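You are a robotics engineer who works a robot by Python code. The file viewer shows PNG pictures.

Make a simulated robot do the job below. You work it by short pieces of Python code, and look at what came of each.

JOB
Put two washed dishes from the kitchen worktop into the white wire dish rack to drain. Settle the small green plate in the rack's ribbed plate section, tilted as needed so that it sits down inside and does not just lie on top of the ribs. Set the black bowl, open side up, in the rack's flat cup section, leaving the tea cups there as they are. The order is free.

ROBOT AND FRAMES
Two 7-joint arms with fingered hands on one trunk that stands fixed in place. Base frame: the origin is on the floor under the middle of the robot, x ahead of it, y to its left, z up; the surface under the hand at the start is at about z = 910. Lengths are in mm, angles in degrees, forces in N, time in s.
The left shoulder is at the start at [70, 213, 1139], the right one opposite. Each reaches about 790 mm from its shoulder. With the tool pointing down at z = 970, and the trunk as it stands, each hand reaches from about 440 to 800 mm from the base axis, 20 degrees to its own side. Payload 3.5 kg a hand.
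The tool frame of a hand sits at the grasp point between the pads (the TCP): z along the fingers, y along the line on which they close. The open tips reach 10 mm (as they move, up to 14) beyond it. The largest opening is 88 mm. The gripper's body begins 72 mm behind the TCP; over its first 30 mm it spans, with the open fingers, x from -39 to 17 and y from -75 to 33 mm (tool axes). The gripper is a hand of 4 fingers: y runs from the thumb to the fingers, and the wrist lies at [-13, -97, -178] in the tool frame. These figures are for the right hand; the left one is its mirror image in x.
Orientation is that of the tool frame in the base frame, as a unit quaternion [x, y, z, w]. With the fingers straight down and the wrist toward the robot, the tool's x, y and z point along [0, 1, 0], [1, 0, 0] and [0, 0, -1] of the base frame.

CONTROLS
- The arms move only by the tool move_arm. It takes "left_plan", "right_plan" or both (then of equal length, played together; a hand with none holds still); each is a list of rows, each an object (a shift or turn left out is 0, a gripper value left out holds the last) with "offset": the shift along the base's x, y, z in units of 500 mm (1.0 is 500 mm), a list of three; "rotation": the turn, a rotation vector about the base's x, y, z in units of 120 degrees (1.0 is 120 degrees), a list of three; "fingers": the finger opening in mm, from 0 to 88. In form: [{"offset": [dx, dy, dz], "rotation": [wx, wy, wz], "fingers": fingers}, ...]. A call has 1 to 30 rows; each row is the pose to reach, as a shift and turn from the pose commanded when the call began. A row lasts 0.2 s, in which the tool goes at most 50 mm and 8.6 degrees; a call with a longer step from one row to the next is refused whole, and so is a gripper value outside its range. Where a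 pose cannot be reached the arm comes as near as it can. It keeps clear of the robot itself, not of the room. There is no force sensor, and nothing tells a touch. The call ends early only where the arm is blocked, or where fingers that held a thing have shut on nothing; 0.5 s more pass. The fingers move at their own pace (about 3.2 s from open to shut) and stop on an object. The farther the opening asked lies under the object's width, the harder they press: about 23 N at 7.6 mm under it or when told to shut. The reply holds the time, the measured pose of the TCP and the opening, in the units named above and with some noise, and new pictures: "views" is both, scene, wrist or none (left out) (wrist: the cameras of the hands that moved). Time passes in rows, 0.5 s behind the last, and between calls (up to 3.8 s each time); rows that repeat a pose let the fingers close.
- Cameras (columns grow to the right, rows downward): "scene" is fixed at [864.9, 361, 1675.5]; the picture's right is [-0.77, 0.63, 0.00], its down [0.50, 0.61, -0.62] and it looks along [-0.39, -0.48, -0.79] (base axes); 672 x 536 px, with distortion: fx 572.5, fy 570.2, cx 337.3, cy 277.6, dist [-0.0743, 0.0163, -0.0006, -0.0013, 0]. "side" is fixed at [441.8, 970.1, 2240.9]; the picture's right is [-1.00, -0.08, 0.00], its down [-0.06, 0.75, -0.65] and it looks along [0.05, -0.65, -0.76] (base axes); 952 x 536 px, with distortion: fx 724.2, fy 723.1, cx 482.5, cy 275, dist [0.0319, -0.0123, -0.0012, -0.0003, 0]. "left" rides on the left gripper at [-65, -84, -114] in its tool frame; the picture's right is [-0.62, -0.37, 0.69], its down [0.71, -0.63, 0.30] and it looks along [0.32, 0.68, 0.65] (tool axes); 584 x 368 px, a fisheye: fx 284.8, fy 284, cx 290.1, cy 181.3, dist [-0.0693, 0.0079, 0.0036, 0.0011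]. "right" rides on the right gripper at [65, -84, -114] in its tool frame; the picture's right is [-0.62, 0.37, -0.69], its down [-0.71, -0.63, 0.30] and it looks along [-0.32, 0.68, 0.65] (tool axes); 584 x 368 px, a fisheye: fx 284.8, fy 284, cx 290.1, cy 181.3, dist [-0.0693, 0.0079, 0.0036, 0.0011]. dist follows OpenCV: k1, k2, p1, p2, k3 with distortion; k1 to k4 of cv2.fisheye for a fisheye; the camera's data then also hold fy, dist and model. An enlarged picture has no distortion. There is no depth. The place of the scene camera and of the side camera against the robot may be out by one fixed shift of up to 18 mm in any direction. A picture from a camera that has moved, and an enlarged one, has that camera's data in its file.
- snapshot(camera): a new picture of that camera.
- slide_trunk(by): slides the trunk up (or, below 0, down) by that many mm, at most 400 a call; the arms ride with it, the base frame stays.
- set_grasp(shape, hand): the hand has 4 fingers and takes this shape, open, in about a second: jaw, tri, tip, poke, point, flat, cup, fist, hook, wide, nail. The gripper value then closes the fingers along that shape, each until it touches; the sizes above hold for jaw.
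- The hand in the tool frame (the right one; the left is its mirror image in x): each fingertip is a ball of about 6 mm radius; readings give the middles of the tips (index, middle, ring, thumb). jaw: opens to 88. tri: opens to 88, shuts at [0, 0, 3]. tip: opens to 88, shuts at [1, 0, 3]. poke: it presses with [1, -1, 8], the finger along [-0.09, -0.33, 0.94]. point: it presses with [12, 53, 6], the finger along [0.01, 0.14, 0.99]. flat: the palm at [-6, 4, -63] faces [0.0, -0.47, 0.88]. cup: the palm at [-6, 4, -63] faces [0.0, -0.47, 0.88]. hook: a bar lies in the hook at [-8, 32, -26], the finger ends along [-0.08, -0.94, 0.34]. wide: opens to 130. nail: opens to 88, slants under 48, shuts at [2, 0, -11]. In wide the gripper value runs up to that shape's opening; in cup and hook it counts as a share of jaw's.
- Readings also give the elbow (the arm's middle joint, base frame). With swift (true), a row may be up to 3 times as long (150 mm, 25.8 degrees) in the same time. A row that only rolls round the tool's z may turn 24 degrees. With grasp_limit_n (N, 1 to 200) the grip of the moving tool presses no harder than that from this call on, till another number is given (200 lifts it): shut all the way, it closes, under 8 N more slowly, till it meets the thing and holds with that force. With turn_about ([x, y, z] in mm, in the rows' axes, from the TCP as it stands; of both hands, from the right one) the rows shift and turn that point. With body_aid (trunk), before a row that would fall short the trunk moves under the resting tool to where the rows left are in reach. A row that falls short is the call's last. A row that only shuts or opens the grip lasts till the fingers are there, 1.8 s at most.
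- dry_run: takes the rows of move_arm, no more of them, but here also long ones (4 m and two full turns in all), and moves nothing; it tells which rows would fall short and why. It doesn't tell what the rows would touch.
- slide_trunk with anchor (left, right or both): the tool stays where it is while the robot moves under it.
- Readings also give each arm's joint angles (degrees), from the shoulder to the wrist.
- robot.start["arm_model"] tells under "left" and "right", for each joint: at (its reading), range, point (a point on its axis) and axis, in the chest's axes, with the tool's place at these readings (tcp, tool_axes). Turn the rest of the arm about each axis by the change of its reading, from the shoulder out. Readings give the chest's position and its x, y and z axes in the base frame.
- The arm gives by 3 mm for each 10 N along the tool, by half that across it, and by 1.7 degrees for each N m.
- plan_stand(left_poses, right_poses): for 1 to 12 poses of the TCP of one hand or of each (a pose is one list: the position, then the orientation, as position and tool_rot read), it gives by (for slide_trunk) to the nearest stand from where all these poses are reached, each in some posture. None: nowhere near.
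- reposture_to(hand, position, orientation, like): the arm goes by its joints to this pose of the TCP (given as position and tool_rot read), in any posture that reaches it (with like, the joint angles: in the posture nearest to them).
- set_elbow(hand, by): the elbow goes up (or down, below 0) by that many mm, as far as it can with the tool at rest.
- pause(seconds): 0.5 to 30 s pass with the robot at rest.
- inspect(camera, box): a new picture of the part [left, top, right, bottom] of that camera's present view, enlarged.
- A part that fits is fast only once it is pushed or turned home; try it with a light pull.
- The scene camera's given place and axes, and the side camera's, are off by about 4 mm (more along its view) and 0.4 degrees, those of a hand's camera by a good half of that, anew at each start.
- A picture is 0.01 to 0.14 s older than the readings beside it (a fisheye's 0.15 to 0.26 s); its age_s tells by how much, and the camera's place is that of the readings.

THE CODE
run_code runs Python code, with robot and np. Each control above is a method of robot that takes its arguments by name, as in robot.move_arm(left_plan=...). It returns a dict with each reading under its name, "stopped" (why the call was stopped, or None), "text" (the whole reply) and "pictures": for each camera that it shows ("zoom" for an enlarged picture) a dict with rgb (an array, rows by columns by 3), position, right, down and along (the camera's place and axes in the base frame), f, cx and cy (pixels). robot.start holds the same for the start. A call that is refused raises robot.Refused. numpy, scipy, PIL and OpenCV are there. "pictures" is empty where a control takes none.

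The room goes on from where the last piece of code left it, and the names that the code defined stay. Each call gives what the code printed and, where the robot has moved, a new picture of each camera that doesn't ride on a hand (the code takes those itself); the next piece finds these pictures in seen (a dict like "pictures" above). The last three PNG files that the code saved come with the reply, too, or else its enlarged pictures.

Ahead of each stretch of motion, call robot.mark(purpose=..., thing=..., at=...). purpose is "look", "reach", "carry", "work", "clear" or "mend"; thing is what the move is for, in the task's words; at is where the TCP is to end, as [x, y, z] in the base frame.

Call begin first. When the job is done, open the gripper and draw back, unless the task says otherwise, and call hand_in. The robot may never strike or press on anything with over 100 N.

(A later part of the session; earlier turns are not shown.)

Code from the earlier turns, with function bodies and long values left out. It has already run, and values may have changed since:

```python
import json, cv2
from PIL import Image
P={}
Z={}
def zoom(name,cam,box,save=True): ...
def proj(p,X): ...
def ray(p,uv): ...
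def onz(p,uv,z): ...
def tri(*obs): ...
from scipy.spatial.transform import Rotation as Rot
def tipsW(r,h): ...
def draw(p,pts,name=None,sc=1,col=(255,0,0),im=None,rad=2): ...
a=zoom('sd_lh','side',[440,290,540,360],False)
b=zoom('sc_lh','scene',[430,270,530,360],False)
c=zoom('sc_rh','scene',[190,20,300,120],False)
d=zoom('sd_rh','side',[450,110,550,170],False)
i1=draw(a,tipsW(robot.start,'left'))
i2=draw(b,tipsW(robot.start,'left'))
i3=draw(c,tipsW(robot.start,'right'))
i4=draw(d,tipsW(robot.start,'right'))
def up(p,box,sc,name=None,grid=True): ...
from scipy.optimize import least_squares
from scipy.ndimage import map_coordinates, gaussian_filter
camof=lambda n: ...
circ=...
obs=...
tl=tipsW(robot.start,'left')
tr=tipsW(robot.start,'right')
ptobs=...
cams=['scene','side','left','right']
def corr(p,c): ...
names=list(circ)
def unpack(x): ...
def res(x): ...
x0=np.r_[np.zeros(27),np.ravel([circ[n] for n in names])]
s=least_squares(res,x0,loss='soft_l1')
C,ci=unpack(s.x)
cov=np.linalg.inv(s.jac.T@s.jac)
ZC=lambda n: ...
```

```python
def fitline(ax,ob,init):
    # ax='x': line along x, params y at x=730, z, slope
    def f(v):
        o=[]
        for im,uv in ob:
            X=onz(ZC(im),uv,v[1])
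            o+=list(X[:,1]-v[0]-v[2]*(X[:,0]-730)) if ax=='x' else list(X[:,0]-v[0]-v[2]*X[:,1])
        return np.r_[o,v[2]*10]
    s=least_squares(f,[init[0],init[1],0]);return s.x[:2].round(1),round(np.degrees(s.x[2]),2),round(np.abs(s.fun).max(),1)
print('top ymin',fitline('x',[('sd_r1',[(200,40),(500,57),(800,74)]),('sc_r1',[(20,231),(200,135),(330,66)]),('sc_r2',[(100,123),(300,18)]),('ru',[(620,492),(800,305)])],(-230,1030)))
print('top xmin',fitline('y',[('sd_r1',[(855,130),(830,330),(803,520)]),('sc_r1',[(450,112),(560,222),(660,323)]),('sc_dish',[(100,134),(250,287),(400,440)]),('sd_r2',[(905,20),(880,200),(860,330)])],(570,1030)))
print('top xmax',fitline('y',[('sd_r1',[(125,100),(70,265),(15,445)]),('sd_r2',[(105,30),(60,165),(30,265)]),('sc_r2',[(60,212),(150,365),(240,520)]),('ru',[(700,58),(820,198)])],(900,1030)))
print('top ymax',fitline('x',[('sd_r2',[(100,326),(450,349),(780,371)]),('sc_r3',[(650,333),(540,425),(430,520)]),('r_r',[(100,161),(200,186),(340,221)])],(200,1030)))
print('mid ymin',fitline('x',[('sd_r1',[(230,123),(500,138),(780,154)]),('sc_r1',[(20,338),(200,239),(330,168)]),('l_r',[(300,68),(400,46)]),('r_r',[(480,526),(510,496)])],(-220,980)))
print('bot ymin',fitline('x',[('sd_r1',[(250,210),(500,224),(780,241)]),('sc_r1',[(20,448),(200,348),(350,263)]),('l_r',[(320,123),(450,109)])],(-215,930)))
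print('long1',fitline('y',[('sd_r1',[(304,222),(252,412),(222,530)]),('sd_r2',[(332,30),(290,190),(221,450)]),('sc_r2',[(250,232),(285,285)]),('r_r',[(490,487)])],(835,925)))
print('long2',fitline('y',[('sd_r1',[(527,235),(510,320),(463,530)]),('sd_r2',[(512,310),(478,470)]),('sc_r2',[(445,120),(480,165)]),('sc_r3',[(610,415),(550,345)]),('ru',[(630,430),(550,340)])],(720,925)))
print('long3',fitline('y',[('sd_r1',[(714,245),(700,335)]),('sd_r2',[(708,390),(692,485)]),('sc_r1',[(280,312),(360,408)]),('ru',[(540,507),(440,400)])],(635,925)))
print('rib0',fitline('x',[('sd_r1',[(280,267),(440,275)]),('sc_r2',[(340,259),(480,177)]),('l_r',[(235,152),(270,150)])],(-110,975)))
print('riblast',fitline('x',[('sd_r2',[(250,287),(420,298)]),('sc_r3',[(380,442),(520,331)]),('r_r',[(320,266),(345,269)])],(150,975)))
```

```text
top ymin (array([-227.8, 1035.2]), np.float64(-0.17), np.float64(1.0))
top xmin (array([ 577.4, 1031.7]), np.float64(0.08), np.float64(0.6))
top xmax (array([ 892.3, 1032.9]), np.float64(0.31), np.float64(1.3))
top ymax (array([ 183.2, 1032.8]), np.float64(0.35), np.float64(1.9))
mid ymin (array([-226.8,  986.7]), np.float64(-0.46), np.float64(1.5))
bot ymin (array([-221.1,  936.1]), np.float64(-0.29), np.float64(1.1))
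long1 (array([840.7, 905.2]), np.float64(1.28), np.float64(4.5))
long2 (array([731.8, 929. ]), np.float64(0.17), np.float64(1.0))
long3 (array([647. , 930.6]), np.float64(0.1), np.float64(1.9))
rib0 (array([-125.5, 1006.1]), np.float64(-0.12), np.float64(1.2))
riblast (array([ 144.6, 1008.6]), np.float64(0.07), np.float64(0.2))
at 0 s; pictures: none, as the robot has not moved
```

```python
print('ribs sd_r1',onz(ZC('sd_r1'),[(360,271),(345,324),(330,379),(315,435),(300,492)],1007))
print('ribs sd_r2',onz(ZC('sd_r2'),[(400,49),(385,107),(370,167),(355,229),(340,293)],1007))
print('ribs sc_r3',onz(ZC('sc_r3'),[(450,387),(420,318),(380,258),(330,203),(290,149),(250,98),(210,50)],1007))
print('ribs sc_r2',onz(ZC('sc_r2'),[(410,218),(440,265),(480,311),(520,359),(560,410)],1007))
print('floor sd_r1',onz(ZC('sd_r1'),[(600,273),(600,323),(770,422),(770,475),(760,529)],932))
print('floor sd_r2',onz(ZC('sd_r2'),[(850,26),(850,81),(840,139),(830,196),(820,256),(815,317),(600,241),(570,303)],932))
print('floor sc_r1',onz(ZC('sc_r1'),[(250,378),(280,436),(350,520)],932))
print('floor sc_r3',onz(ZC('sc_r3'),[(60,197),(100,245),(135,298),(165,357),(200,414),(235,472),(290,517)],932))
print('rib corner near', tri((ZC('sc_r3'),(561,311)),(ZC('sd_r2'),(462,311))),'far',tri((ZC('sc_r3'),(348,472)),(ZC('sd_r2'),(213,292))))
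print('rib foot near', tri((ZC('sc_r3'),(577,376)),(ZC('sd_r2'),(485,418))), tri((ZC('sc_r2'),(551,258)),(ZC('sd_r1'),(490,404))))
def seg(a,b,n=30): return np.linspace(a,b,n)
```

```text
ribs sd_r1 [[ 780.06 -125.69 1007.  ]
 [ 780.97  -95.87 1007.  ]
 [ 781.67  -65.66 1007.  ]
 [ 782.24  -35.65 1007.  ]
 [ 782.71   -5.85 1007.  ]]
ribs sd_r2 [[ 780.78   24.99 1007.  ]
 [ 781.17   54.32 1007.  ]
 [ 781.35   83.9  1007.  ]
 [ 781.35  113.68 1007.  ]
 [ 781.16  143.63 1007.  ]]
ribs sc_r3 [[ 784.33  144.4  1007.  ]
 [ 778.21  115.54 1007.  ]
 [ 776.86   85.79 1007.  ]
 [ 779.71   53.95 1007.  ]
 [ 779.75   23.79 1007.  ]
 [ 780.5    -6.42 1007.  ]
 [ 782.01  -36.59 1007.  ]]
ribs sc_r2 [[ 780.46 -124.76 1007.  ]
 [ 781.95  -96.35 1007.  ]
 [ 780.02  -66.77 1007.  ]
 [ 778.62  -37.39 1007.  ]
 [ 777.93   -7.91 1007.  ]]
floor sd_r1 [[ 694.33 -199.    932.  ]
 [ 690.2  -169.54  932.  ]
 [ 609.19 -118.59  932.  ]
 [ 605.92  -89.28  932.  ]
 [ 606.86  -59.77  932.  ]]
floor sd_r2 [[611.97 -59.15 932.  ]
 [608.56 -29.61 932.  ]
 [609.23   1.11 932.  ]
 [609.94  30.59 932.  ]
 [610.45  60.87 932.  ]
 [608.88  90.74 932.  ]
 [701.24  60.22 932.  ]
 [708.56  91.43 932.  ]]
floor sc_r1 [[ 673.1  -198.88  932.  ]
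 [ 678.64 -168.03  932.  ]
 [ 678.73 -119.05  932.  ]]
floor sc_r3 [[862.79 -59.41 932.  ]
 [859.67 -28.06 932.  ]
 [859.38   2.81 932.  ]
 [861.99  33.43 932.  ]
 [862.49  63.42 932.  ]
 [863.18  92.61 932.  ]
 [855.11 121.58 932.  ]]
rib corner near (array([ 734. ,  147. , 1004.5]), array([0.3, 0.3])) far (array([ 830.5,  144.8, 1004.1]), array([0.1, 0.1]))
rib foot near (array([732.7, 151.2, 935.9]), array([0.7, 0.7])) (array([ 731.7, -120.1,  930.3]), array([0.7, 0.7]))
at 0 s; pictures: none, as the robot has not moved
```

```python
print('edge',fitline('y',[('sd_d',[(579,10),(562,280),(550,520)]),('sc_dish',[(240,41),(400,191),(660,435)]),('lu',[(745,835),(900,665),(1010,495)]),('ru',[(5,530),(130,715),(240,835)])],(415,910)))
for n in ['grey','brown','green','bowl','plate']:
    def f(v):
        nn=np.array([v[4],v[5],1.]);nn/=np.linalg.norm(nn);o=[]
        for m,im,uv in obs:
            if m!=n: continue
            p=ZC(im);w=ray(p,uv);t=((v[:3]-p['position'])@nn)/(w@nn);X=p['position']+w*t[:,None]
            o+=list(np.linalg.norm(X-v[:3],axis=1)-v[3])
        return o
    s2=least_squares(f,np.r_[ci[n],0,0]);print(n,s2.x[:4],np.degrees(s2.x[4:]))
zoom('sd_b','side',[450,200,540,315]);zoom('sc_b','scene',[275,235,385,325]);zoom('sc_c','scene',[215,285,365,445]);
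```

```text
edge (array([412.2, 898.6]), np.float64(0.41), np.float64(3.4))
grey [ 651.55  -62.89 1007.11   33.23] [0.21 1.46]
brown [ 651.52   11.62 1006.96   33.56] [-0.67 -0.9 ]
green [ 651.7   106.48 1008.06   32.8 ] [-1.    1.81]
bowl [504.9  -72.45 970.64  57.22] [ 0.04 -0.13]
plate [484.16  99.73 930.57  69.73] [-1.09 -0.68]
sd_b (537, 952, 3) {'position': array([ 441.8,  970.1, 2240.9]), 'right': array([-1.  , -0.08,  0.  ]), 'down': array([-0.06,  0.75, -0.65]), 'along': array([ 0.05, -0.65, -0.76]), 'f': 3376.3, 'cx': 417.5, 'cy': 349.9, 'age_s': 0.109}
sc_b (538, 672, 3) {'position': array([ 864.9,  361. , 1675.5]), 'right': array([-0.77,  0.63,  0.  ]), 'down': array([ 0.5 ,  0.61, -0.62]), 'along': array([-0.39, -0.48, -0.79]), 'f': 3404.4, 'cx': 379.3, 'cy': 254.2, 'age_s': 0.07}
sc_c (538, 672, 3) {'position': array([ 864.9,  361. , 1675.5]), 'right': array([-0.77,  0.63,  0.  ]), 'down': array([ 0.5 ,  0.61, -0.62]), 'along': array([-0.39, -0.48, -0.79]), 'f': 1897.0, 'cx': 494.0, 'cy': -24.8, 'age_s': 0.07}
at 0 s; pictures: sd_b.png, sc_b.png, sc_c.png
```

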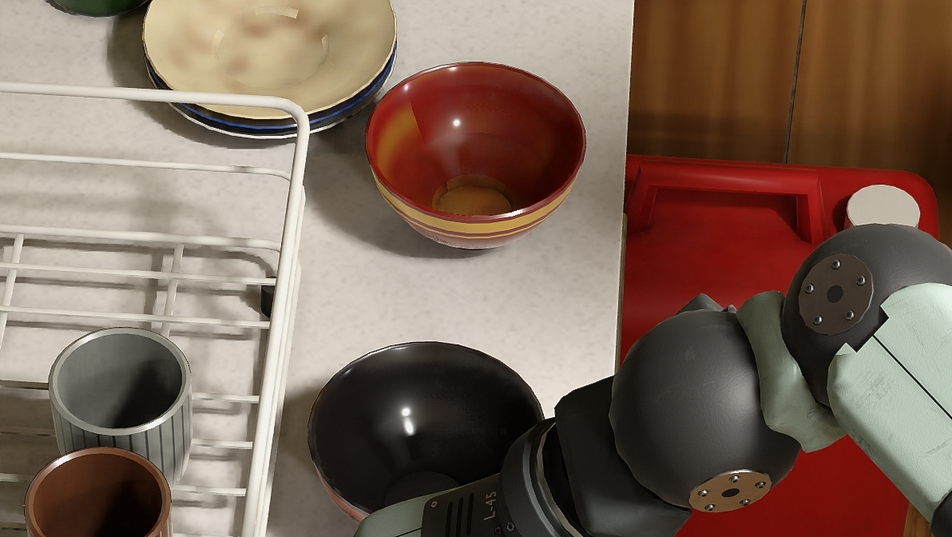

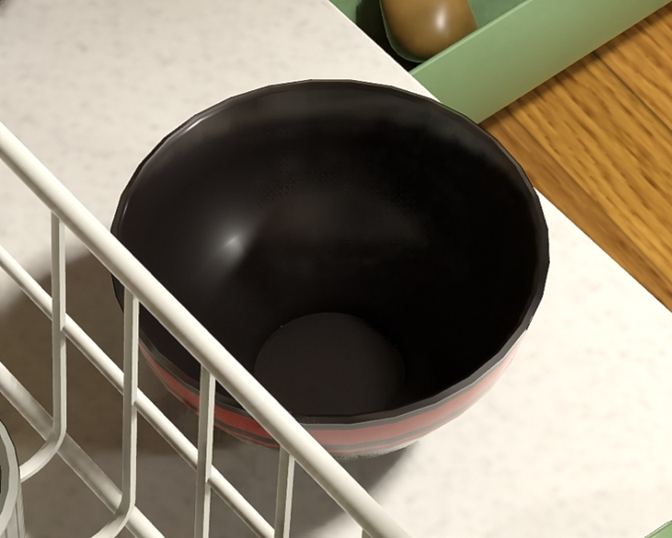

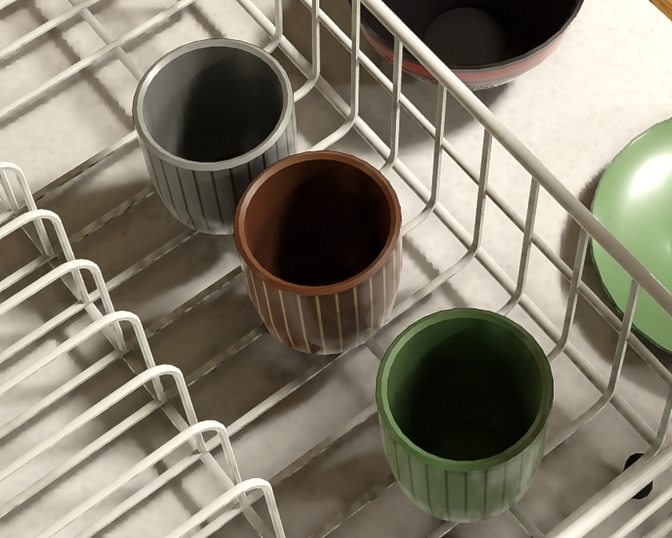

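```python
for im,uv in [('sd_d',[(579,10),(562,280),(550,520)]),('sc_dish',[(240,41),(400,191),(660,435)]),('lu',[(745,835),(900,665),(1010,495)]),('ru',[(5,530),(130,715),(240,835)])]:
    print(im,onz(ZC(im),uv,910)[:,:2].tolist().__repr__()[:0],onz(ZC(im),uv,910)[:,0])
def circle(c,r,n=(0,0,1),N=60):
    n=np.array(n,float);n/=np.linalg.norm(n);a=np.cross(n,[0.3,0.5,0.81]);a/=np.linalg.norm(a);b=np.cross(n,a)
    t=np.linspace(0,2*np.pi,N,endpoint=False)
    return np.array(c)+r*(np.outer(np.cos(t),a)+np.outer(np.sin(t),b))
bc=np.array([504.9,-72.5])
prof=[(57.3,970.6),(55,955),(49,940),(38,926),(25,916),(25,910),(19,920)]
pts=np.vstack([circle([*bc,z],r,N=90) for r,z in prof])
draw(ZC('sc_b'),pts,'t1.png',sc=2,rad=1,col=(0,255,0));
# inner floor of bowl
def fitc(ob,init):
    def f(v):
        return np.concatenate([np.linalg.norm(onz(p,uv,v[2])[:,:2]-v[:2],axis=1)-v[3] for p,uv in ob])
    s=least_squares(f,init);return s.x,np.abs(s.fun).max()
print(fitc([(ZC('sc_b'),[(256,368),(280,326),(330,313),(380,329),(403,368)]),(ZC('ru'),[(148,492),(184,453),(219,494),(184,535)]),(ZC('r_r'),[(236,530),(261,515),(291,535),(266,550)])],[505,-72,920,19]))
print(fitc([(ZC('lu'),[(640,665),(700,714),(752,690),(770,640),(755,590)]),(ZC('l_r'),[(290,535),(305,559),(340,569),(372,558),(381,538)]),(ZC('sd_d'),[(378,430),(400,458),(435,464),(470,448),(482,415)])],[484,100,915,29]))
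AM=robot.start['arm_model']
def fk(h,q,r=None):
    m=AM[h];R=np.eye(3);t=np.zeros(3);pts=[]
    for i in range(7):
        a=np.array(m['axis'][i]);a=a/np.linalg.norm(a);p=np.array(m['point'][i])
        pts.append(R@p+t)
        Ri=Rot.from_rotvec(a*np.radians(q[i]-m['at'][i])).as_matrix()
        t=t+R@(p-Ri@p);R=R@Ri
    r=r or robot.start
    Cx=np.array(r['chest axes']).T;cp=np.array(r['chest position'])
    return cp+Cx@(R@np.array(m['tcp'])+t),Cx@R@np.array(m['tool_axes']).T,cp+np.array(pts)@Cx.T
def ik(h,pos,Rm,q0=None,r=None):
    m=AM[h];lo,hi=np.array(m['range']).T;q0=np.array(m['at'] if q0 is None else q0)
    def f(q):
        p,R,_=fk(h,q,r);return np.r_[p-pos,200*Rot.from_matrix(R@Rm.T).as_rotvec(),(q-q0)*0.01]
    s=least_squares(f,np.clip(q0,lo+1.1,hi-1.1),bounds=(lo+1,hi-1));return s.x.round(1),round(np.linalg.norm(s.fun[:6]),1)
def frame(y,z):
    z=np.array(z,float);z/=np.linalg.norm(z);y=np.array(y,float);y-=z*(y@z);y/=np.linalg.norm(y)
    return np.c_[np.cross(y,z),y,z]
sd=lambda a:np.sin(np.radians(a));cd=lambda a:np.cos(np.radians(a))
def bowlR(az,t):
    u=np.array([cd(az),sd(az),0]);return frame(u,-u*sd(t)+np.array([0,0,-cd(t)]))
for az,c,z in [(85,bc,958),(75,bc,958),(45,[647,-165],982),(30,[647,-165],982),(45,[647,-165],1100)]:
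    print(az,ik('right',np.r_[np.array(c)+54*np.array([cd(az),sd(az)]),z],bowlR(az,15)))
```

```text
sd_d  [413.12 415.55 415.77]
sc_dish  [415.99 418.27 421.51]
lu  [409.4  409.1  411.46]
ru  [412.99 410.23 410.27]
(array([505.09, -73.02, 913.34,  20.8 ]), np.float64(0.8011092870317178))
(array([482.29, 100.09, 916.23,  29.79]), np.float64(2.6953426176198185))
85 (array([127.1,   6.1,  39.6,  84.9,  18.3, -39.6, -78.5]), np.float64(0.0))
75 (array([126.8,   6.5,  40.3,  84.7,  20.6, -36. , -70.8]), np.float64(0.0))
45 (array([ 99.4,  -2.7,  15.3,  11.6,   0.4, -71.2, -42.3]), np.float64(1.3))
30 (array([100.6,  -2.8,  11.5,  13.5,   2.5, -67.3, -29.4]), np.float64(0.2))
45 (array([110.5,  -2.5,  15.6,  11.2,   0.1, -79.4, -39.4]), np.float64(14.9))
at 0 s; pictures: t1.png
```

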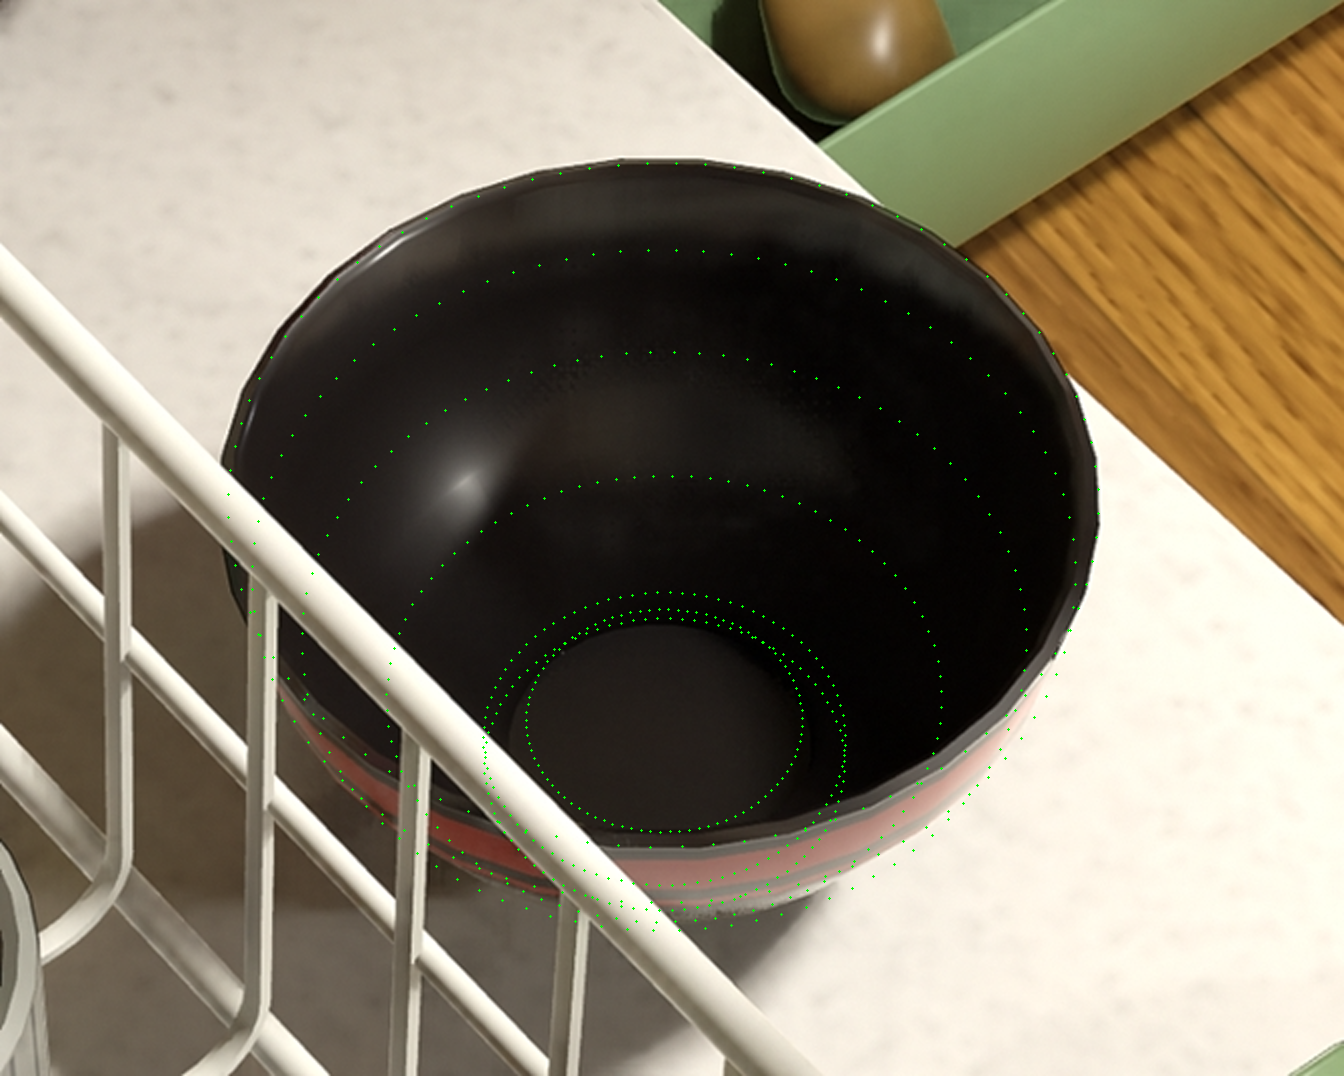

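```python
R0=Rot.from_quat(robot.start['right_tool_rot']);p0=np.array(robot.start['right_position'])
for n,a,b in [('iPIP',(272,347),(254,341)),('iDIP',(243,406),(238,417)),('iMCP',(322,225),(262,188)),('tIP',(614,398),(507,270)),('tMCP',(585,295),(460,195)),('tbase',(535,190),(425,75)),('mPIP',(209,287),(163,321)),('itip',(226,427),(219,456)),('ttip',(635,434),(514,311))]:
    X,e=tri((ZC('sd_rh'),a),(ZC('sc_rh'),b));print(n,R0.inv().apply(X-p0),e)
zoom('sd_ra','side',[455,55,610,170]);zoom('sc_la','scene',[440,110,660,350]);
pl=P['left'];pr=P['right']
i1=draw(up(pl,(200,130,400,340),4),tl,rad=3);i2=draw(up(pr,(184,130,384,340),4),tr,rad=3);Image.fromarray(np.hstack([i1,i2])).save('t1.png')
```

```text
iPIP [ 11.3  36.9 -29.6] [0.1 0.1]
iDIP [ 9.6 44.1 -9.5] [0. 0.]
iMCP [  7.4  25.4 -64.9] [1. 1.]
tIP [  7.  -45.1 -15.7] [0.2 0.2]
tMCP [ -1.6 -37.1 -38. ] [1. 1.]
tbase [  8.4 -24.5 -78.3] [0.6 0.6]
mPIP [ -4.6  53.3 -34. ] [0.1 0.1]
itip [ 3.8 48.8  2.9] [0.6 0.6]
ttip [  0.1 -50.5   1.6] [0.4 0.4]
sd_ra (537, 952, 3) {'position': array([ 441.8,  970.1, 2240.9]), 'right': array([-1.  , -0.08,  0.  ]), 'down': array([-0.06,  0.75, -0.65]), 'along': array([ 0.05, -0.65, -0.76]), 'f': 3393.2, 'cx': 242.1, 'cy': 1028.2, 'age_s': 0.109}
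sc_la (538, 672, 3) {'position': array([ 864.9,  361. , 1675.5]), 'right': array([-0.77,  0.63,  0.  ]), 'down': array([ 0.5 ,  0.61, -0.62]), 'along': array([-0.39, -0.48, -0.79]), 'f': 1240.3, 'cx': -117.6, 'cy': 375.5, 'age_s': 0.07}
at 0 s; pictures: sd_ra.png, sc_la.png, t1.png
```

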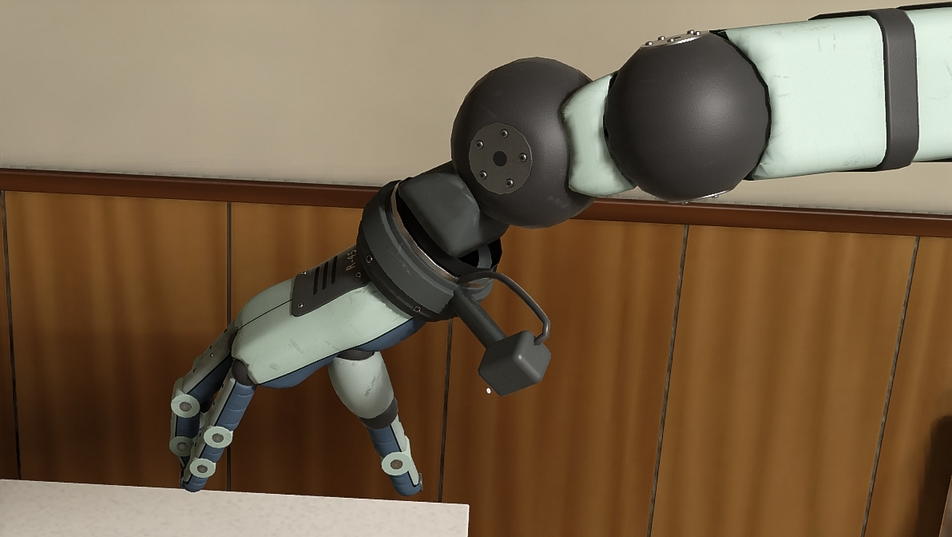

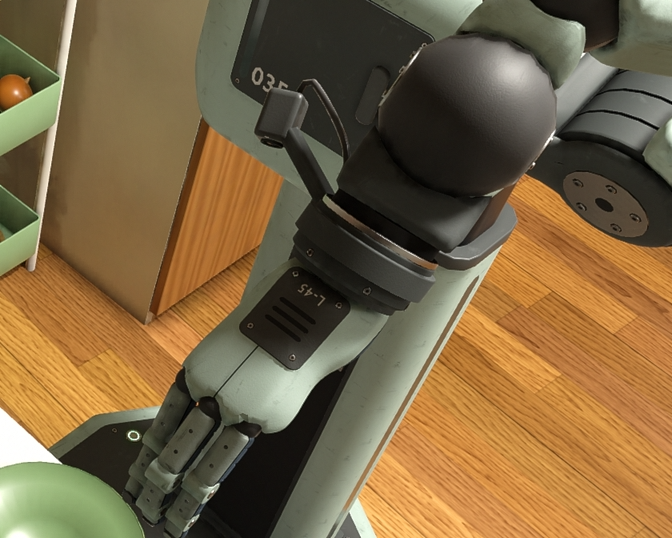

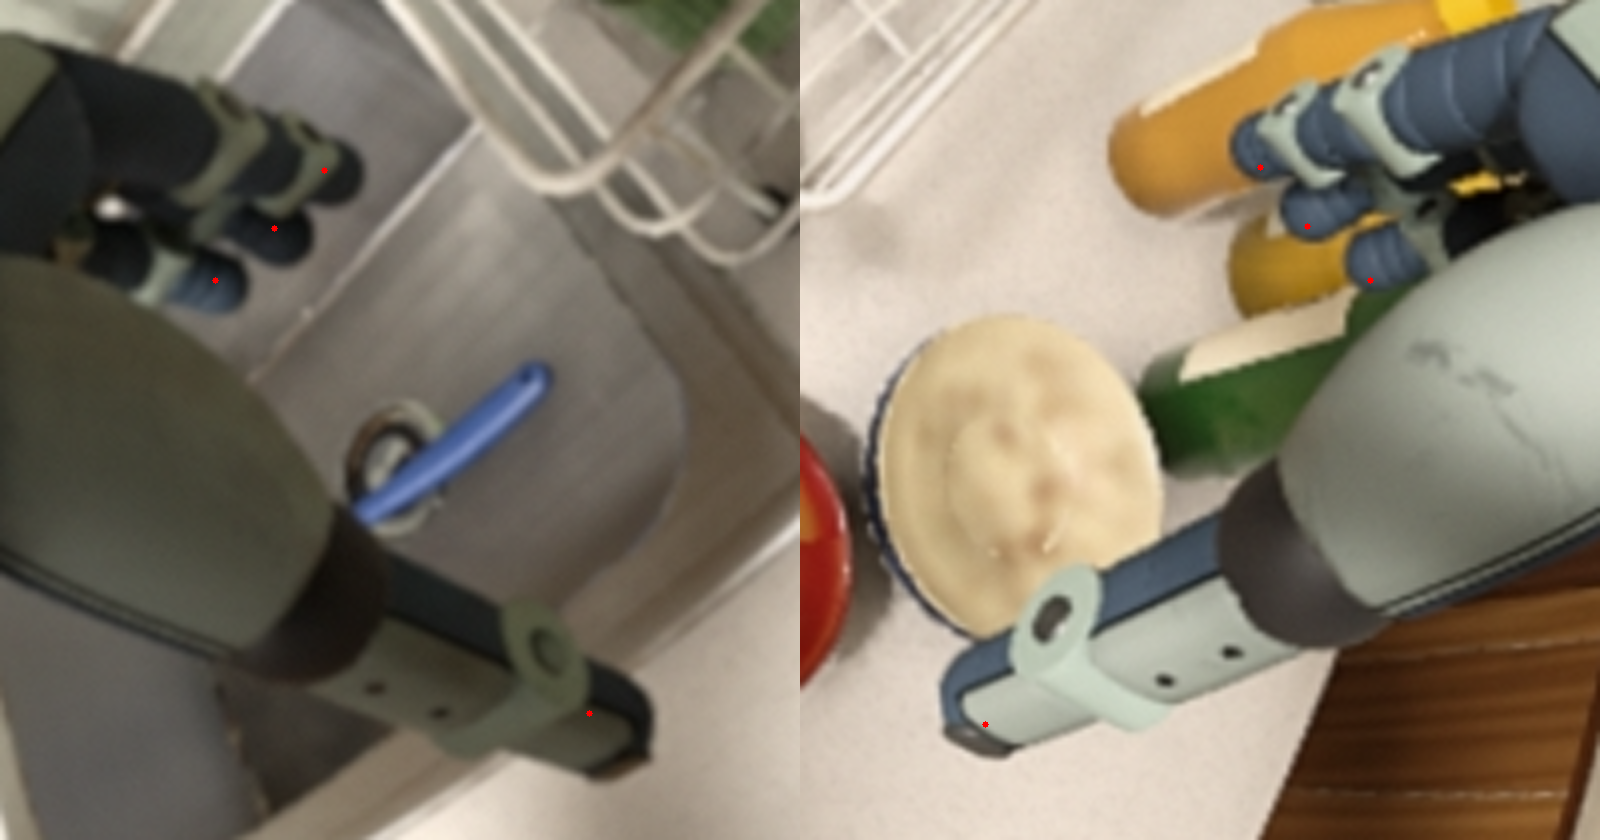

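```python
Z['l_t']=up(pl,(200,130,400,340),4);Z['r_t']=up(pr,(184,130,384,340),4)
nom=np.array([[5.3,49,1.8],[-8.7,49.7,2.5],[-23.3,50.4,0],[0,-50.4,1.2]])
trn=p0+R0.apply(nom);tln=np.array(robot.start['left_position'])+Rot.from_quat(robot.start['left_tool_rot']).apply(nom*[-1,1,1])
ptobs=[('sd_lh',(228,456),tln[2]),('sd_lh',(655,410),tln[3]),('sd_rh',(226,427),trn[0]),('sd_rh',(635,434),trn[3]),('sc_lh',(290,468),tln[2]),('sc_rh',(219,456),trn[0]),('sc_rh',(514,311),trn[3])]
ptobs+=[('l_t',u,X) for u,X in zip([(331,173),(281,234),(216,283),(598,722)],tln)]+[('r_t',u,X) for u,X in zip([(463,147),(513,208),(578,260),(195,698)],trn)]
def corr(p,c):
    # c in the camera's own axes
    A=np.array([p['right'],p['down'],p['along']]).T
    q=dict(p);R=Rot.from_rotvec(A@np.radians(c[3:6]));q['position']=p['position']+A@c[:3]
    for k in['right','down','along']:q[k]=R.apply(p[k])
    return q
lines={'edge':['y',412,905],'tymin':['x',-228,1033],'txmin':['y',577,1033],'txmax':['y',892,1033],'tymax':['x',183,1033],'mymin':['x',-227,986],'rib0':['x',-125,1007],'rib9':['x',144,1007],'long3':['y',647,930],'long2':['y',732,930],'f169':['x',-169,932],'f199':['x',-199,932],'f119':['x',-119,932]}
lobs=[('edge','sd_d',[(579,10),(562,280),(550,520)]),('edge','sc_dish',[(240,41),(400,191),(660,435)]),('edge','lu',[(745,835),(900,665),(1010,495)]),('edge','ru',[(5,530),(130,715),(240,835)]),
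('tymin','sd_r1',[(200,40),(500,57),(800,74)]),('tymin','sc_r1',[(20,231),(200,135),(330,66)]),('tymin','sc_r2',[(100,123),(300,18)]),('tymin','ru',[(620,492),(800,305)]),
('txmin','sd_r1',[(855,130),(830,330),(803,520)]),('txmin','sc_r1',[(450,112),(560,222),(660,323)]),('txmin','sc_dish',[(100,134),(250,287),(400,440)]),('txmin','sd_r2',[(905,20),(880,200),(860,330)]),('txmin','ru',[(250,181),(380,352),(500,490)]),('txmin','lu',[(480,350),(600,205),(730,45)]),
('txmax','sd_r1',[(125,100),(70,265),(15,445)]),('txmax','sd_r2',[(105,30),(60,165),(30,265)]),('txmax','sc_r2',[(60,212),(150,365),(240,520)]),('txmax','ru',[(700,58),(820,198)]),
('tymax','sd_r2',[(100,326),(450,349),(780,371)]),('tymax','sc_r3',[(650,333),(540,425),(430,520)]),('tymax','r_r',[(100,161),(200,186),(340,221)]),
('mymin','sd_r1',[(230,123),(500,138),(780,154)]),('mymin','sc_r1',[(20,338),(200,239),(330,168)]),('mymin','l_r',[(300,68),(400,46)]),
('rib0','sd_r1',[(280,267),(440,275)]),('rib0','sc_r2',[(340,259),(480,177)]),('rib0','l_r',[(235,152),(270,150)]),
('rib9','sd_r2',[(250,287),(420,298)]),('rib9','sc_r3',[(380,442),(520,331)]),('rib9','r_r',[(320,266),(345,269)]),
('long3','sd_r1',[(714,245),(700,335)]),('long3','sd_r2',[(708,390),(692,485)]),('long3','sc_r1',[(280,312),(360,408)]),('long3','ru',[(540,507),(440,400)]),
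('long2','sd_r1',[(527,235),(510,320),(463,530)]),('long2','sd_r2',[(512,310),(478,470)]),('long2','sc_r2',[(445,120),(480,165)]),('long2','ru',[(630,430),(550,340)]),
('f169','sd_r1',[(600,323),(400,309)]),('f169','sc_r1',[(280,436)]),('f169','ru',[(540,412),(650,312)]),
('f199','sd_r1',[(600,273)]),('f199','sc_r1',[(250,378)]),('f199','ru',[(570,451),(670,354)]),
('f119','sd_r1',[(770,422)]),('f119','sc_r1',[(350,520)]),('f119','ru',[(480,335)])]
ln=list(lines)
def bundle(x0=None,verbose=True):
    global C,ci,li,bx
    names=list(circ);nc=len(names)
    def unpack(x):
        C={}
        for i,c in enumerate(cams):
            v=x[3+6*i:9+6*i].copy()
            if i<2: v[:3]+=np.array([P[c]['right'],P[c]['down'],P[c]['along']])@x[:3]
            C[c]=v
        o=27+4*nc
        return C,{n:x[27+4*i:31+4*i] for i,n in enumerate(names)},{n:x[o+2*i:o+2*i+2] for i,n in enumerate(ln)},x[-2:]
    def res(x,rep=False):
        C,ci,li,yaw=unpack(x);o=[x[:3]/10]
        for i in range(4):
            s=(3,0.3) if i<2 else (1.7,0.17)
            o+= [x[3+6*i:6+6*i]/s[0],x[6+6*i:9+6*i]/s[1]]
        cc={}
        def g(im):
            if im not in cc: cc[im]=corr(Z[im],C[camof(im)])
            return cc[im]
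        for n,im,uv in obs:
            X=onz(g(im),uv,ci[n][2]);o.append((np.hypot(X[:,0]-ci[n][0],X[:,1]-ci[n][1])-ci[n][3])/0.7)
            if rep: print(n,im,o[-1]*.7)
        for n,im,uv in lobs:
            X=onz(g(im),uv,li[n][1]);w=np.radians(yaw[0 if n=='edge' else 1])
            o.append((X[:,1]-li[n][0]-w*(X[:,0]-730) if lines[n][0]=='x' else X[:,0]-li[n][0]+w*X[:,1])/0.9)
            if rep: print(n,im,o[-1]*.9)
        for im,uv,X in ptobs:
            p=g(im);o.append(np.cross(X-p['position'],ray(p,uv)[0])/(1.0 if im[0]=='s' else .5))
            if rep: print(im,o[-1])
        o.append(np.diff([li[n][1] for n in['tymin','txmin','txmax','tymax']])*5);o.append([5*(li['rib0'][1]-li['rib9'][1]),5*(li['long2'][1]-li['long3'][1]),5*(li['f169'][1]-li['f199'][1]),5*(li['f169'][1]-li['f119'][1])])
        return np.concatenate(o)
    x0=np.r_[np.zeros(27),np.ravel([circ[n] for n in names]),np.ravel([lines[n][1:] for n in ln]),0,0]
    s=least_squares(res,x0,loss='soft_l1');C,ci,li,yaw=unpack(s.x);bx=s.x
    if verbose: res(s.x,True)
    print(s.x[:3],C,ci,li,yaw,np.std(s.fun),sep='\n')
bundle()
```

```text
plate sc_dish [-0.21  0.14 -0.59 -0.13  0.51 -0.23 -0.14 -0.04  0.15  0.24]
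plate sd_d [-0.54 -0.3  -0.01 -0.14 -0.02  0.17 -0.15 -0.43]
plate lu [ 0.03 -0.28  1.07 -0.97 -0.17  0.5  -0.22 -2.12]
plate r_r [-0.24 -0.04  3.65  3.7   0.36  0.17  0.16  0.92]
bowl sc_dish [ 0.65  0.42  0.45  0.05  0.06 -0.7   0.58 -1.02]
bowl sd_d [ 0.12 -0.6   0.34  0.24  0.21  0.8 ]
bowl ru [-0.04 -0.41  0.25  0.4   0.61 -1.19 -0.03 -0.27]
bowl lu [ 0.52 -0.65 -0.71 -2.23  0.62 -0.04 -1.13]
grey sc_r1 [0.83 0.87 0.36 0.1  0.86 2.51]
grey sd_r1 [ 0.86  1.62  0.73 -0.65  0.79  1.6   0.15 -0.18]
grey ru [ 0.04 -0.65 -0.94 -0.01 -0.21 -1.44 -0.49  0.57]
grey lu [-0.21 -0.65 -0.17 -0.63 -1.55 -1.58 -0.37 -0.4 ]
brown sc_dish [ 0.44  0.25 -0.01  0.11  0.14  0.39  0.12  0.04]
brown sd_d [-0.15  0.33 -0.47 -1.    0.42  1.21  0.34 -0.79]
brown ru [-0.39  0.31  0.31  0.31 -0.16 -0.12  1.59  1.64]
brown lu [-0.3   0.25 -0.56  0.11 -1.02 -0.79 -2.33 -1.82]
green sd_r2 [ 1.    1.11  0.08 -0.82  1.16  2.56  1.56  0.55]
green sc_rack [ 0.48  0.65 -0.24  0.18  0.88 -0.   -1.46 -0.98]
green lu [-0.45 -0.5   0.16 -0.77 -0.65 -0.46 -1.02 -1.57]
edge sd_d [2.88 2.51 0.56]
edge sc_dish [-0.49 -0.12  0.51]
edge lu [-3.93 -3.26  0.1 ]
edge ru [ 0.64 -1.06 -0.28]
tymin sd_r1 [-0.38 -0.61 -0.83]
tymin sc_r1 [0.01 0.07 0.27]
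tymin sc_r2 [-0.52  0.4 ]
tymin ru [0.47 1.71]
txmin sd_r1 [ 0.58 -0.62 -0.4 ]
txmin sc_r1 [0.67 0.18 0.03]
txmin sc_dish [-0.09  0.14  0.34]
txmin sd_r2 [-0.86 -0.87 -0.16]
txmin ru [-0.41 -0.16  0.5 ]
txmin lu [-0.01  1.    0.12]
txmax sd_r1 [-1.07  0.54  0.2 ]
txmax sd_r2 [-0.78  0.44  0.06]
txmax sc_r2 [-0.39  0.17  1.01]
txmax ru [ 0.71 -3.11]
tymax sd_r2 [-0.14 -0.46 -0.63]
tymax sc_r3 [0.17 0.79 2.18]
tymax r_r [-1.21 -0.56  0.99]
mymin sd_r1 [ 0.69  0.14 -0.15]
mymin sc_r1 [-0.52 -0.21  0.25]
mymin l_r [-0.7   0.49]
rib0 sd_r1 [ 0.05 -0.9 ]
rib0 sc_r2 [-0.57  0.09]
rib0 l_r [0.88 0.39]
rib9 sd_r2 [0.23 0.04]
rib9 sc_r3 [-0.07 -0.39]
rib9 r_r [-0.03  0.2 ]
long3 sd_r1 [-0.16 -0.64]
long3 sd_r2 [0.16 0.18]
long3 sc_r1 [-0.64  0.28]
long3 ru [ 2.35 -0.23]
long2 sd_r1 [ 0.   -0.37  0.86]
long2 sd_r2 [0.19 0.34]
long2 sc_r2 [-0.02 -0.05]
long2 ru [-0.2  -0.63]
f169 sd_r1 [ 0.22 -0.82]
f169 sc_r1 [1.84]
f169 ru [-2.85  0.51]
f199 sd_r1 [0.32]
f199 sc_r1 [0.49]
f199 ru [-1.58  0.05]
f119 sd_r1 [-0.57]
f119 sc_r1 [-0.44]
f119 ru [3.85]
sd_lh [-1.79 -0.3   0.04]
sd_lh [-0.48 -0.04  0.03]
sd_rh [ 0.01 -0.2   0.23]
sd_rh [ 0.5  -0.46  0.55]
sc_lh [-0.29 -0.37  0.28]
sc_rh [ 1.19 -0.77  0.21]
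sc_rh [ 1.29 -0.72 -0.18]
l_t [-0.47  0.52 -0.27]
l_t [0.05 0.72 0.5 ]
l_t [ 0.52 -0.85 -0.04]
l_t [0.3  1.23 0.77]
r_t [ 0.18 -0.17  0.3 ]
r_t [-0.2  -0.06 -0.19]
r_t [-0.81 -1.02 -0.19]
r_t [-0.01  0.13 -0.08]
[-6.53 -6.42 -2.06]
{'scene': array([ 3.65, -6.51,  6.56,  0.07,  0.82, -0.06]), 'side': array([ 6.02, -3.78,  8.01, -0.16,  0.34,  0.07]), 'left': array([-1.26, -0.14,  0.46,  0.09,  0.15, -0.04]), 'right': array([-0.97,  2.18, -0.86, -0.28,  0.06,  0.08])}
{'plate': array([484.52,  99.73, 930.9 ,  69.41]), 'bowl': array([504.88, -71.96, 971.04,  57.07]), 'grey': array([ 651.16,  -62.99, 1006.74,   33.2 ]), 'brown': array([ 651.3 ,   11.8 , 1007.  ,   33.51]), 'green': array([ 651.7 ,  106.07, 1008.13,   32.87])}
{'edge': array([413.02, 900.72]), 'tymin': array([-228.68, 1032.85]), 'txmin': array([ 577.63, 1032.79]), 'txmax': array([ 891.27, 1032.74]), 'tymax': array([ 182.8 , 1032.72]), 'mymin': array([-221.04,  991.12]), 'rib0': array([-123.  , 1008.22]), 'rib9': array([ 144.53, 1008.22]), 'long3': array([646.72, 928.53]), 'long2': array([731.07, 928.51]), 'f169': array([-171.27,  929.34]), 'f199': array([-200.8 ,  929.31]), 'f119': array([-119.99,  929.38])}
[-0.75 -0.16]
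1.1252269288370773
at 0 s; pictures: none, as the robot has not moved
```

```python
def ortho(p,xr,yr,z,res=0.5):
    xs=np.arange(xr[1],xr[0],-res);ys=np.arange(yr[1],yr[0],-res)
    X,Y=np.meshgrid(xs,ys,indexing='ij');uv=proj(p,np.c_[X.ravel(),Y.ravel(),np.full(X.size,z)]).astype(np.float32)
    return cv2.remap(p['rgb'],uv[:,0].reshape(X.shape),uv[:,1].reshape(X.shape),cv2.INTER_CUBIC)
zoom('sc_t1','scene',[410,385,520,475],False);zoom('sd_t1','side',[420,370,570,460],False)
zoom('sc_t2','scene',[255,200,365,290],False);zoom('sd_t2','side',[420,220,570,310],False)
def sweep(a,b,xr,yr):
    out=[]
    for z in np.arange(896,916,1.):
        A=[ortho(ZC(n),xr,yr,z).astype(float).mean(2) for n in(a,b)]
        A=[(gaussian_filter(i,1.5)-gaussian_filter(i,8)).astype(np.float32) for i in A]
        m=cv2.matchTemplate(A[0],A[1][10:-10,10:-10],cv2.TM_CCOEFF_NORMED);k=np.unravel_index(m.argmax(),m.shape)
        out.append((z,round(float(m[10,10]),2),round(float(m.max()),2),int(k[0]-10),int(k[1]-10)))
    print(np.array(out).T)
sweep('sc_t1','sd_t1',(425,485),(180,260))
sweep('sc_t2','sd_t2',(425,530),(-200,-165))
Image.fromarray(np.hstack([ortho(ZC(n),(560,760),(-250,-20),931,0.4) for n in ['sc_r1','sd_r1','ru']])).save('t1.png')
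```

```text
sc_t1 (538, 672, 3) {'position': array([ 864.9,  361. , 1675.5]), 'right': array([-0.77,  0.63,  0.  ]), 'down': array([ 0.5 ,  0.61, -0.62]), 'along': array([-0.39, -0.48, -0.79]), 'f': 3293.8, 'cx': -409.6, 'cy': -623.5, 'age_s': 0.07}
sd_t1 (537, 952, 3) {'position': array([ 441.8,  970.1, 2240.9]), 'right': array([-1.  , -0.08,  0.  ]), 'down': array([-0.06,  0.75, -0.65]), 'along': array([ 0.05, -0.65, -0.76]), 'f': 4323.1, 'cx': 401.4, 'cy': -567.9, 'age_s': 0.109}
sc_t2 (538, 672, 3) {'position': array([ 864.9,  361. , 1675.5]), 'right': array([-0.77,  0.63,  0.  ]), 'down': array([ 0.5 ,  0.61, -0.62]), 'along': array([-0.39, -0.48, -0.79]), 'f': 3397.9, 'cx': 498.4, 'cy': 463.3, 'age_s': 0.07}
sd_t2 (537, 952, 3) {'position': array([ 441.8,  970.1, 2240.9]), 'right': array([-1.  , -0.08,  0.  ]), 'down': array([-0.06,  0.75, -0.65]), 'along': array([ 0.05, -0.65, -0.76]), 'f': 4311.3, 'cx': 401.6, 'cy': 327.7, 'age_s': 0.109}
[[896.   897.   898.   899.   900.   901.   902.   903.   904.   905.   906.   907.   908.   909.   910.   911.   912.   913.   914.   915.  ]
 [ -0.01  -0.02  -0.03  -0.04  -0.03  -0.02  -0.02  -0.01   0.     0.01   0.03   0.06   0.09   0.12   0.14   0.15   0.13   0.1    0.07   0.05]
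 [  0.05   0.08   0.15   0.19   0.21   0.21   0.2    0.19   0.18   0.18   0.17   0.16   0.16   0.16   0.15   0.15   0.14   0.14   0.14   0.14]
 [-10.    10.    10.    10.    10.    10.    10.     9.     8.     7.     6.     5.     3.     2.     1.     0.    -1.    -2.    -3.    -4.  ]
 [ 10.   -10.   -10.   -10.    -9.    -8.    -7.    -6.    -5.    -4.    -3.    -2.    -2.    -1.     0.     1.     1.     2.     3.     4.  ]]
[[896.   897.   898.   899.   900.   901.   902.   903.   904.   905.   906.   907.   908.   909.   910.   911.   912.   913.   914.   915.  ]
 [ -0.01  -0.    -0.    -0.02  -0.03  -0.04  -0.04  -0.05  -0.05  -0.05  -0.05  -0.04  -0.03  -0.02  -0.     0.02   0.03   0.02   0.     0.01]
 [  0.04   0.03   0.02   0.02   0.03   0.03   0.04   0.04   0.04   0.04   0.03   0.03   0.03   0.03   0.03   0.03   0.04   0.06   0.07   0.09]
 [ -4.    -8.    -9.    -8.    -8.    -9.   -10.    10.    10.    10.   -10.   -10.   -10.     4.     4.     3.    -2.    -3.    -3.    -3.  ]
 [ 10.     9.     6.    -7.    -7.    -7.    -7.     9.     8.     8.    -9.    -9.    -9.     3.     2.     1.   -10.   -10.   -10.   -10.  ]]
at 0 s; pictures: t1.png
```

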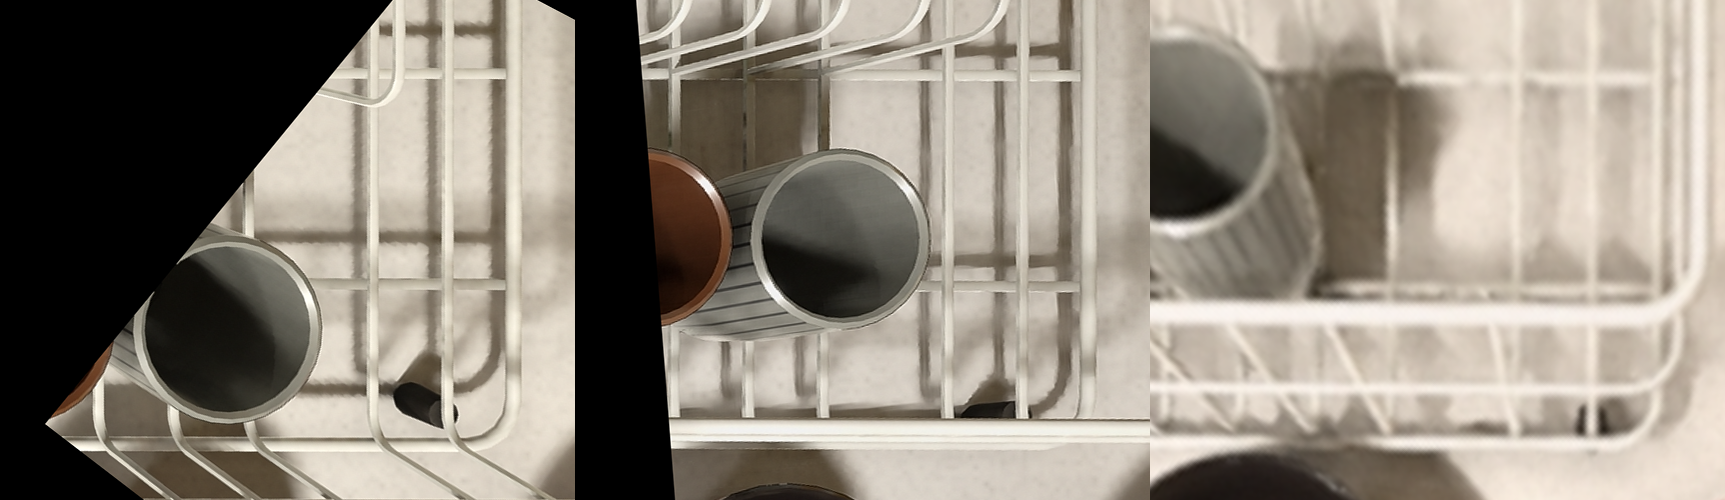

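```python
from scipy.spatial import cKDTree
def hand(h,g):
    S=[]
    def cap(n,a,b,r,r2=None):
        for p,rr in zip(np.linspace(a,b,10),np.linspace(r,r2 or r,10)):S.append((n,p,rr))
    cap('index',(7,25,-65),(5,g/2+6,3),8,6.3)
    cap('mid',(-10,28,-66),(-10,33+g*.23,-28),8);cap('mid',(-10,33+g*.23,-28),(-9,g/2+6,3),8,6.3)
    cap('ring',(-29,24,-68),(-26,27+g*.25,-30),8);cap('ring',(-26,27+g*.25,-30),(-23,g/2+6,0),7.5,6.3)
    cap('thumb',(5,-24,-78),(0,-16-g*.24,-38),12,9);cap('thumb',(0,-16-g*.24,-38),(0,-g/2-6.5,3),8,6.5)
    for x in(5,-10,-26):cap('palm',(x,20,-70),(x,-45,-115),14)
    S+=[('wrist',np.array((-13,-55,-125.)),40),('wrist',np.array((-13,-97,-178.)),50),('cam',np.array((68,-92,-122.)),22)]
    p=np.array([s[1] for s in S])
    if h=='left':p[:,0]*=-1
    return [s[0] for s in S],p,np.array([s[2] for s in S])
env={}
def rect(x0,x1,y0,y1,z):return np.vstack([seg((x0,y0,z),(x1,y0,z),150),seg((x0,y1,z),(x1,y1,z),150),seg((x0,y0,z),(x0,y1,z),200),seg((x1,y0,z),(x1,y1,z),200)])
env['racktop']=(rect(577.6,891.5,-228.5,183,1033),3.5);env['rackmid']=(rect(580,889,-226,181,986),2);env['rackbot']=(rect(583,886,-225,180,930),3)
env['ribs']=(np.vstack([np.vstack([seg((731,-119+30*k,931),(731,-124.5+30*k,1000)),seg((738,-125+30*k,1008),(825,-125+30*k,1008),40),seg((832,-119+30*k,931),(832,-124.5+30*k,1000))]) for k in range(10)]),2)
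env['cups']=(np.vstack([circle((*ci[n][:2],z),32) for n in['grey','brown','green'] for z in range(956,1008,5)]),1.5)
def clear(h,pos,R,g,extra={}):
    n,p,r=hand(h,g);W=pos+p@R.T;o={}
    for k,(E,rr) in {**env,**extra}.items():
        d=cKDTree(E).query(W)[0]-r-rr;i=d.argmin();o[k]=(n[i],round(float(d[i])))
    return o
def bowlG(c,zrim,az,t=17,s=0,dep=15):
    u=np.array([cd(az),sd(az),0]);R=bowlR(az,t)@Rot.from_euler('y',-s,degrees=True).as_matrix()
    pinch=np.r_[c,zrim]+u*(55.5-dep*0.25)+[0,0,-dep]
    return pinch-R@np.array([0,0,3.]),R
bc=ci['bowl'][:2]
for s_ in(0,12,20):
  for az,c,z,g in [(90,bc,971,30),(80,bc,971,30),(70,bc,971,30),(60,[647,-165],993,20),(50,[647,-165],993,20),(50,[647,-165],1110,4)]:
    pos,R=bowlG(np.array(c),z,az,s=s_);print(s_,az,pos,R[:,2],ik('right',pos,R),{k:v for k,v in clear('right',pos,R,g).items() if v[1]<40})
```

```text
0 90 [504.88 -19.33 958.87] [-0.   -0.29 -0.96] (array([127.8,   4.2,  38.7,  84.3,  18.2, -42.3, -82.2]), np.float64(0.0)) {'racktop': ('palm', 29), 'rackmid': ('ring', 38)}
0 80 [514.02 -20.13 958.87] [-0.05 -0.29 -0.96] (array([127.3,   4.7,  39.5,  83.7,  20.5, -39.1, -74.5]), np.float64(0.0)) {'racktop': ('palm', 15), 'rackmid': ('ring', 22), 'rackbot': ('ring', 39)}
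0 70 [522.88 -22.5  958.87] [-0.1  -0.27 -0.96] (array([126.9,   5. ,  40.1,  83.3,  23. , -36. , -66.7]), np.float64(0.0)) {'racktop': ('palm', 2), 'rackmid': ('ring', 8), 'rackbot': ('ring', 30)}
0 60 [ 673.31 -119.42  980.87] [-0.15 -0.25 -0.96] (array([ 99.3,  -3.3,  17.2,  11.3,   0.2, -75.8, -55.8]), np.float64(4.2)) {'ribs': ('ring', 6), 'cups': ('index', 2)}
0 50 [ 680.83 -124.69  980.87] [-0.19 -0.22 -0.96] (array([ 99.3,  -3.2,  15. ,  11.3,   0.2, -73.2, -46.3]), np.float64(4.4)) {'ribs': ('ring', 4), 'cups': ('index', 16)}
0 50 [ 680.83 -124.69 1097.87] [-0.19 -0.22 -0.96] (array([110.4,  -3. ,  15.6,  11.2,   0.1, -81.3, -43.7]), np.float64(17.8)) {}
12 90 [504.26 -19.35 958.81] [ 0.21 -0.29 -0.94] (array([132.2,   6.2,  39.2,  95.3,  18.2, -27. , -86.2]), np.float64(0.0)) {}
12 80 [513.4  -20.04 958.81] [ 0.16 -0.32 -0.94] (array([131.8,   5.1,  39.7,  94.1,  20.9, -24.5, -77.6]), np.float64(0.0)) {'racktop': ('palm', 30), 'rackmid': ('ring', 30)}
12 70 [522.29 -22.31 958.81] [ 0.1  -0.34 -0.94] (array([131.5,   3.8,  39.9,  92.6,  24. , -22.6, -69. ]), np.float64(0.0)) {'racktop': ('palm', 15), 'rackmid': ('ring', 15), 'rackbot': ('ring', 33)}
12 60 [ 672.76 -119.13  980.81] [ 0.04 -0.35 -0.94] (array([114.7,  -1. ,  22. ,  43.2,  14.8, -51.3, -71.9]), np.float64(0.0)) {'ribs': ('ring', 12), 'cups': ('index', -6)}
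12 50 [ 680.34 -124.3   980.81] [-0.02 -0.35 -0.94] (array([113.2,  -3. ,  19.7,  39.5,  16.8, -51.3, -63.5]), np.float64(0.0)) {'ribs': ('ring', 5), 'cups': ('index', 8)}
12 50 [ 680.34 -124.3  1097.81] [-0.02 -0.35 -0.94] (array([113.9,  -6.1,  10.5,  16.9,   4. , -75.1, -51.2]), np.float64(0.1)) {}
20 90 [503.86 -19.38 958.7 ] [ 0.34 -0.27 -0.9 ] (array([134.3,   7.2,  39.4, 102.1,  17.9, -16.6, -89. ]), np.float64(0.0)) {}
20 80 [513.  -20.  958.7] [ 0.29 -0.33 -0.9 ] (array([134.2,   5. ,  39.7, 100.4,  21.2, -14.6, -79.5]), np.float64(0.0)) {'rackmid': ('ring', 35)}
20 70 [521.9 -22.2 958.7] [ 0.23 -0.38 -0.9 ] (array([133.9,   2.6,  39.9,  98.2,  24.9, -13.5, -70.2]), np.float64(0.0)) {'racktop': ('palm', 25), 'rackmid': ('ring', 20), 'rackbot': ('ring', 35)}
20 60 [ 672.4  -118.96  980.7 ] [ 0.16 -0.41 -0.9 ] (array([119.8,   0.1,  24. ,  55.2,  18.1, -38.4, -76.5]), np.float64(0.0)) {'ribs': ('ring', 17), 'cups': ('index', -6)}
20 50 [ 680.01 -124.07  980.7 ] [ 0.09 -0.43 -0.9 ] (array([118. ,  -2.8,  22. ,  50.6,  21.3, -39.1, -68.4]), np.float64(0.0)) {'racktop': ('cam', 39), 'ribs': ('ring', 7), 'cups': ('index', 1)}
20 50 [ 680.01 -124.07 1097.7 ] [ 0.09 -0.43 -0.9 ] (array([124.6,  -6.2,  15.3,  38.4,  16.8, -58.4, -64.2]), np.float64(0.0)) {}
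at 0 s; pictures: none, as the robot has not moved
```

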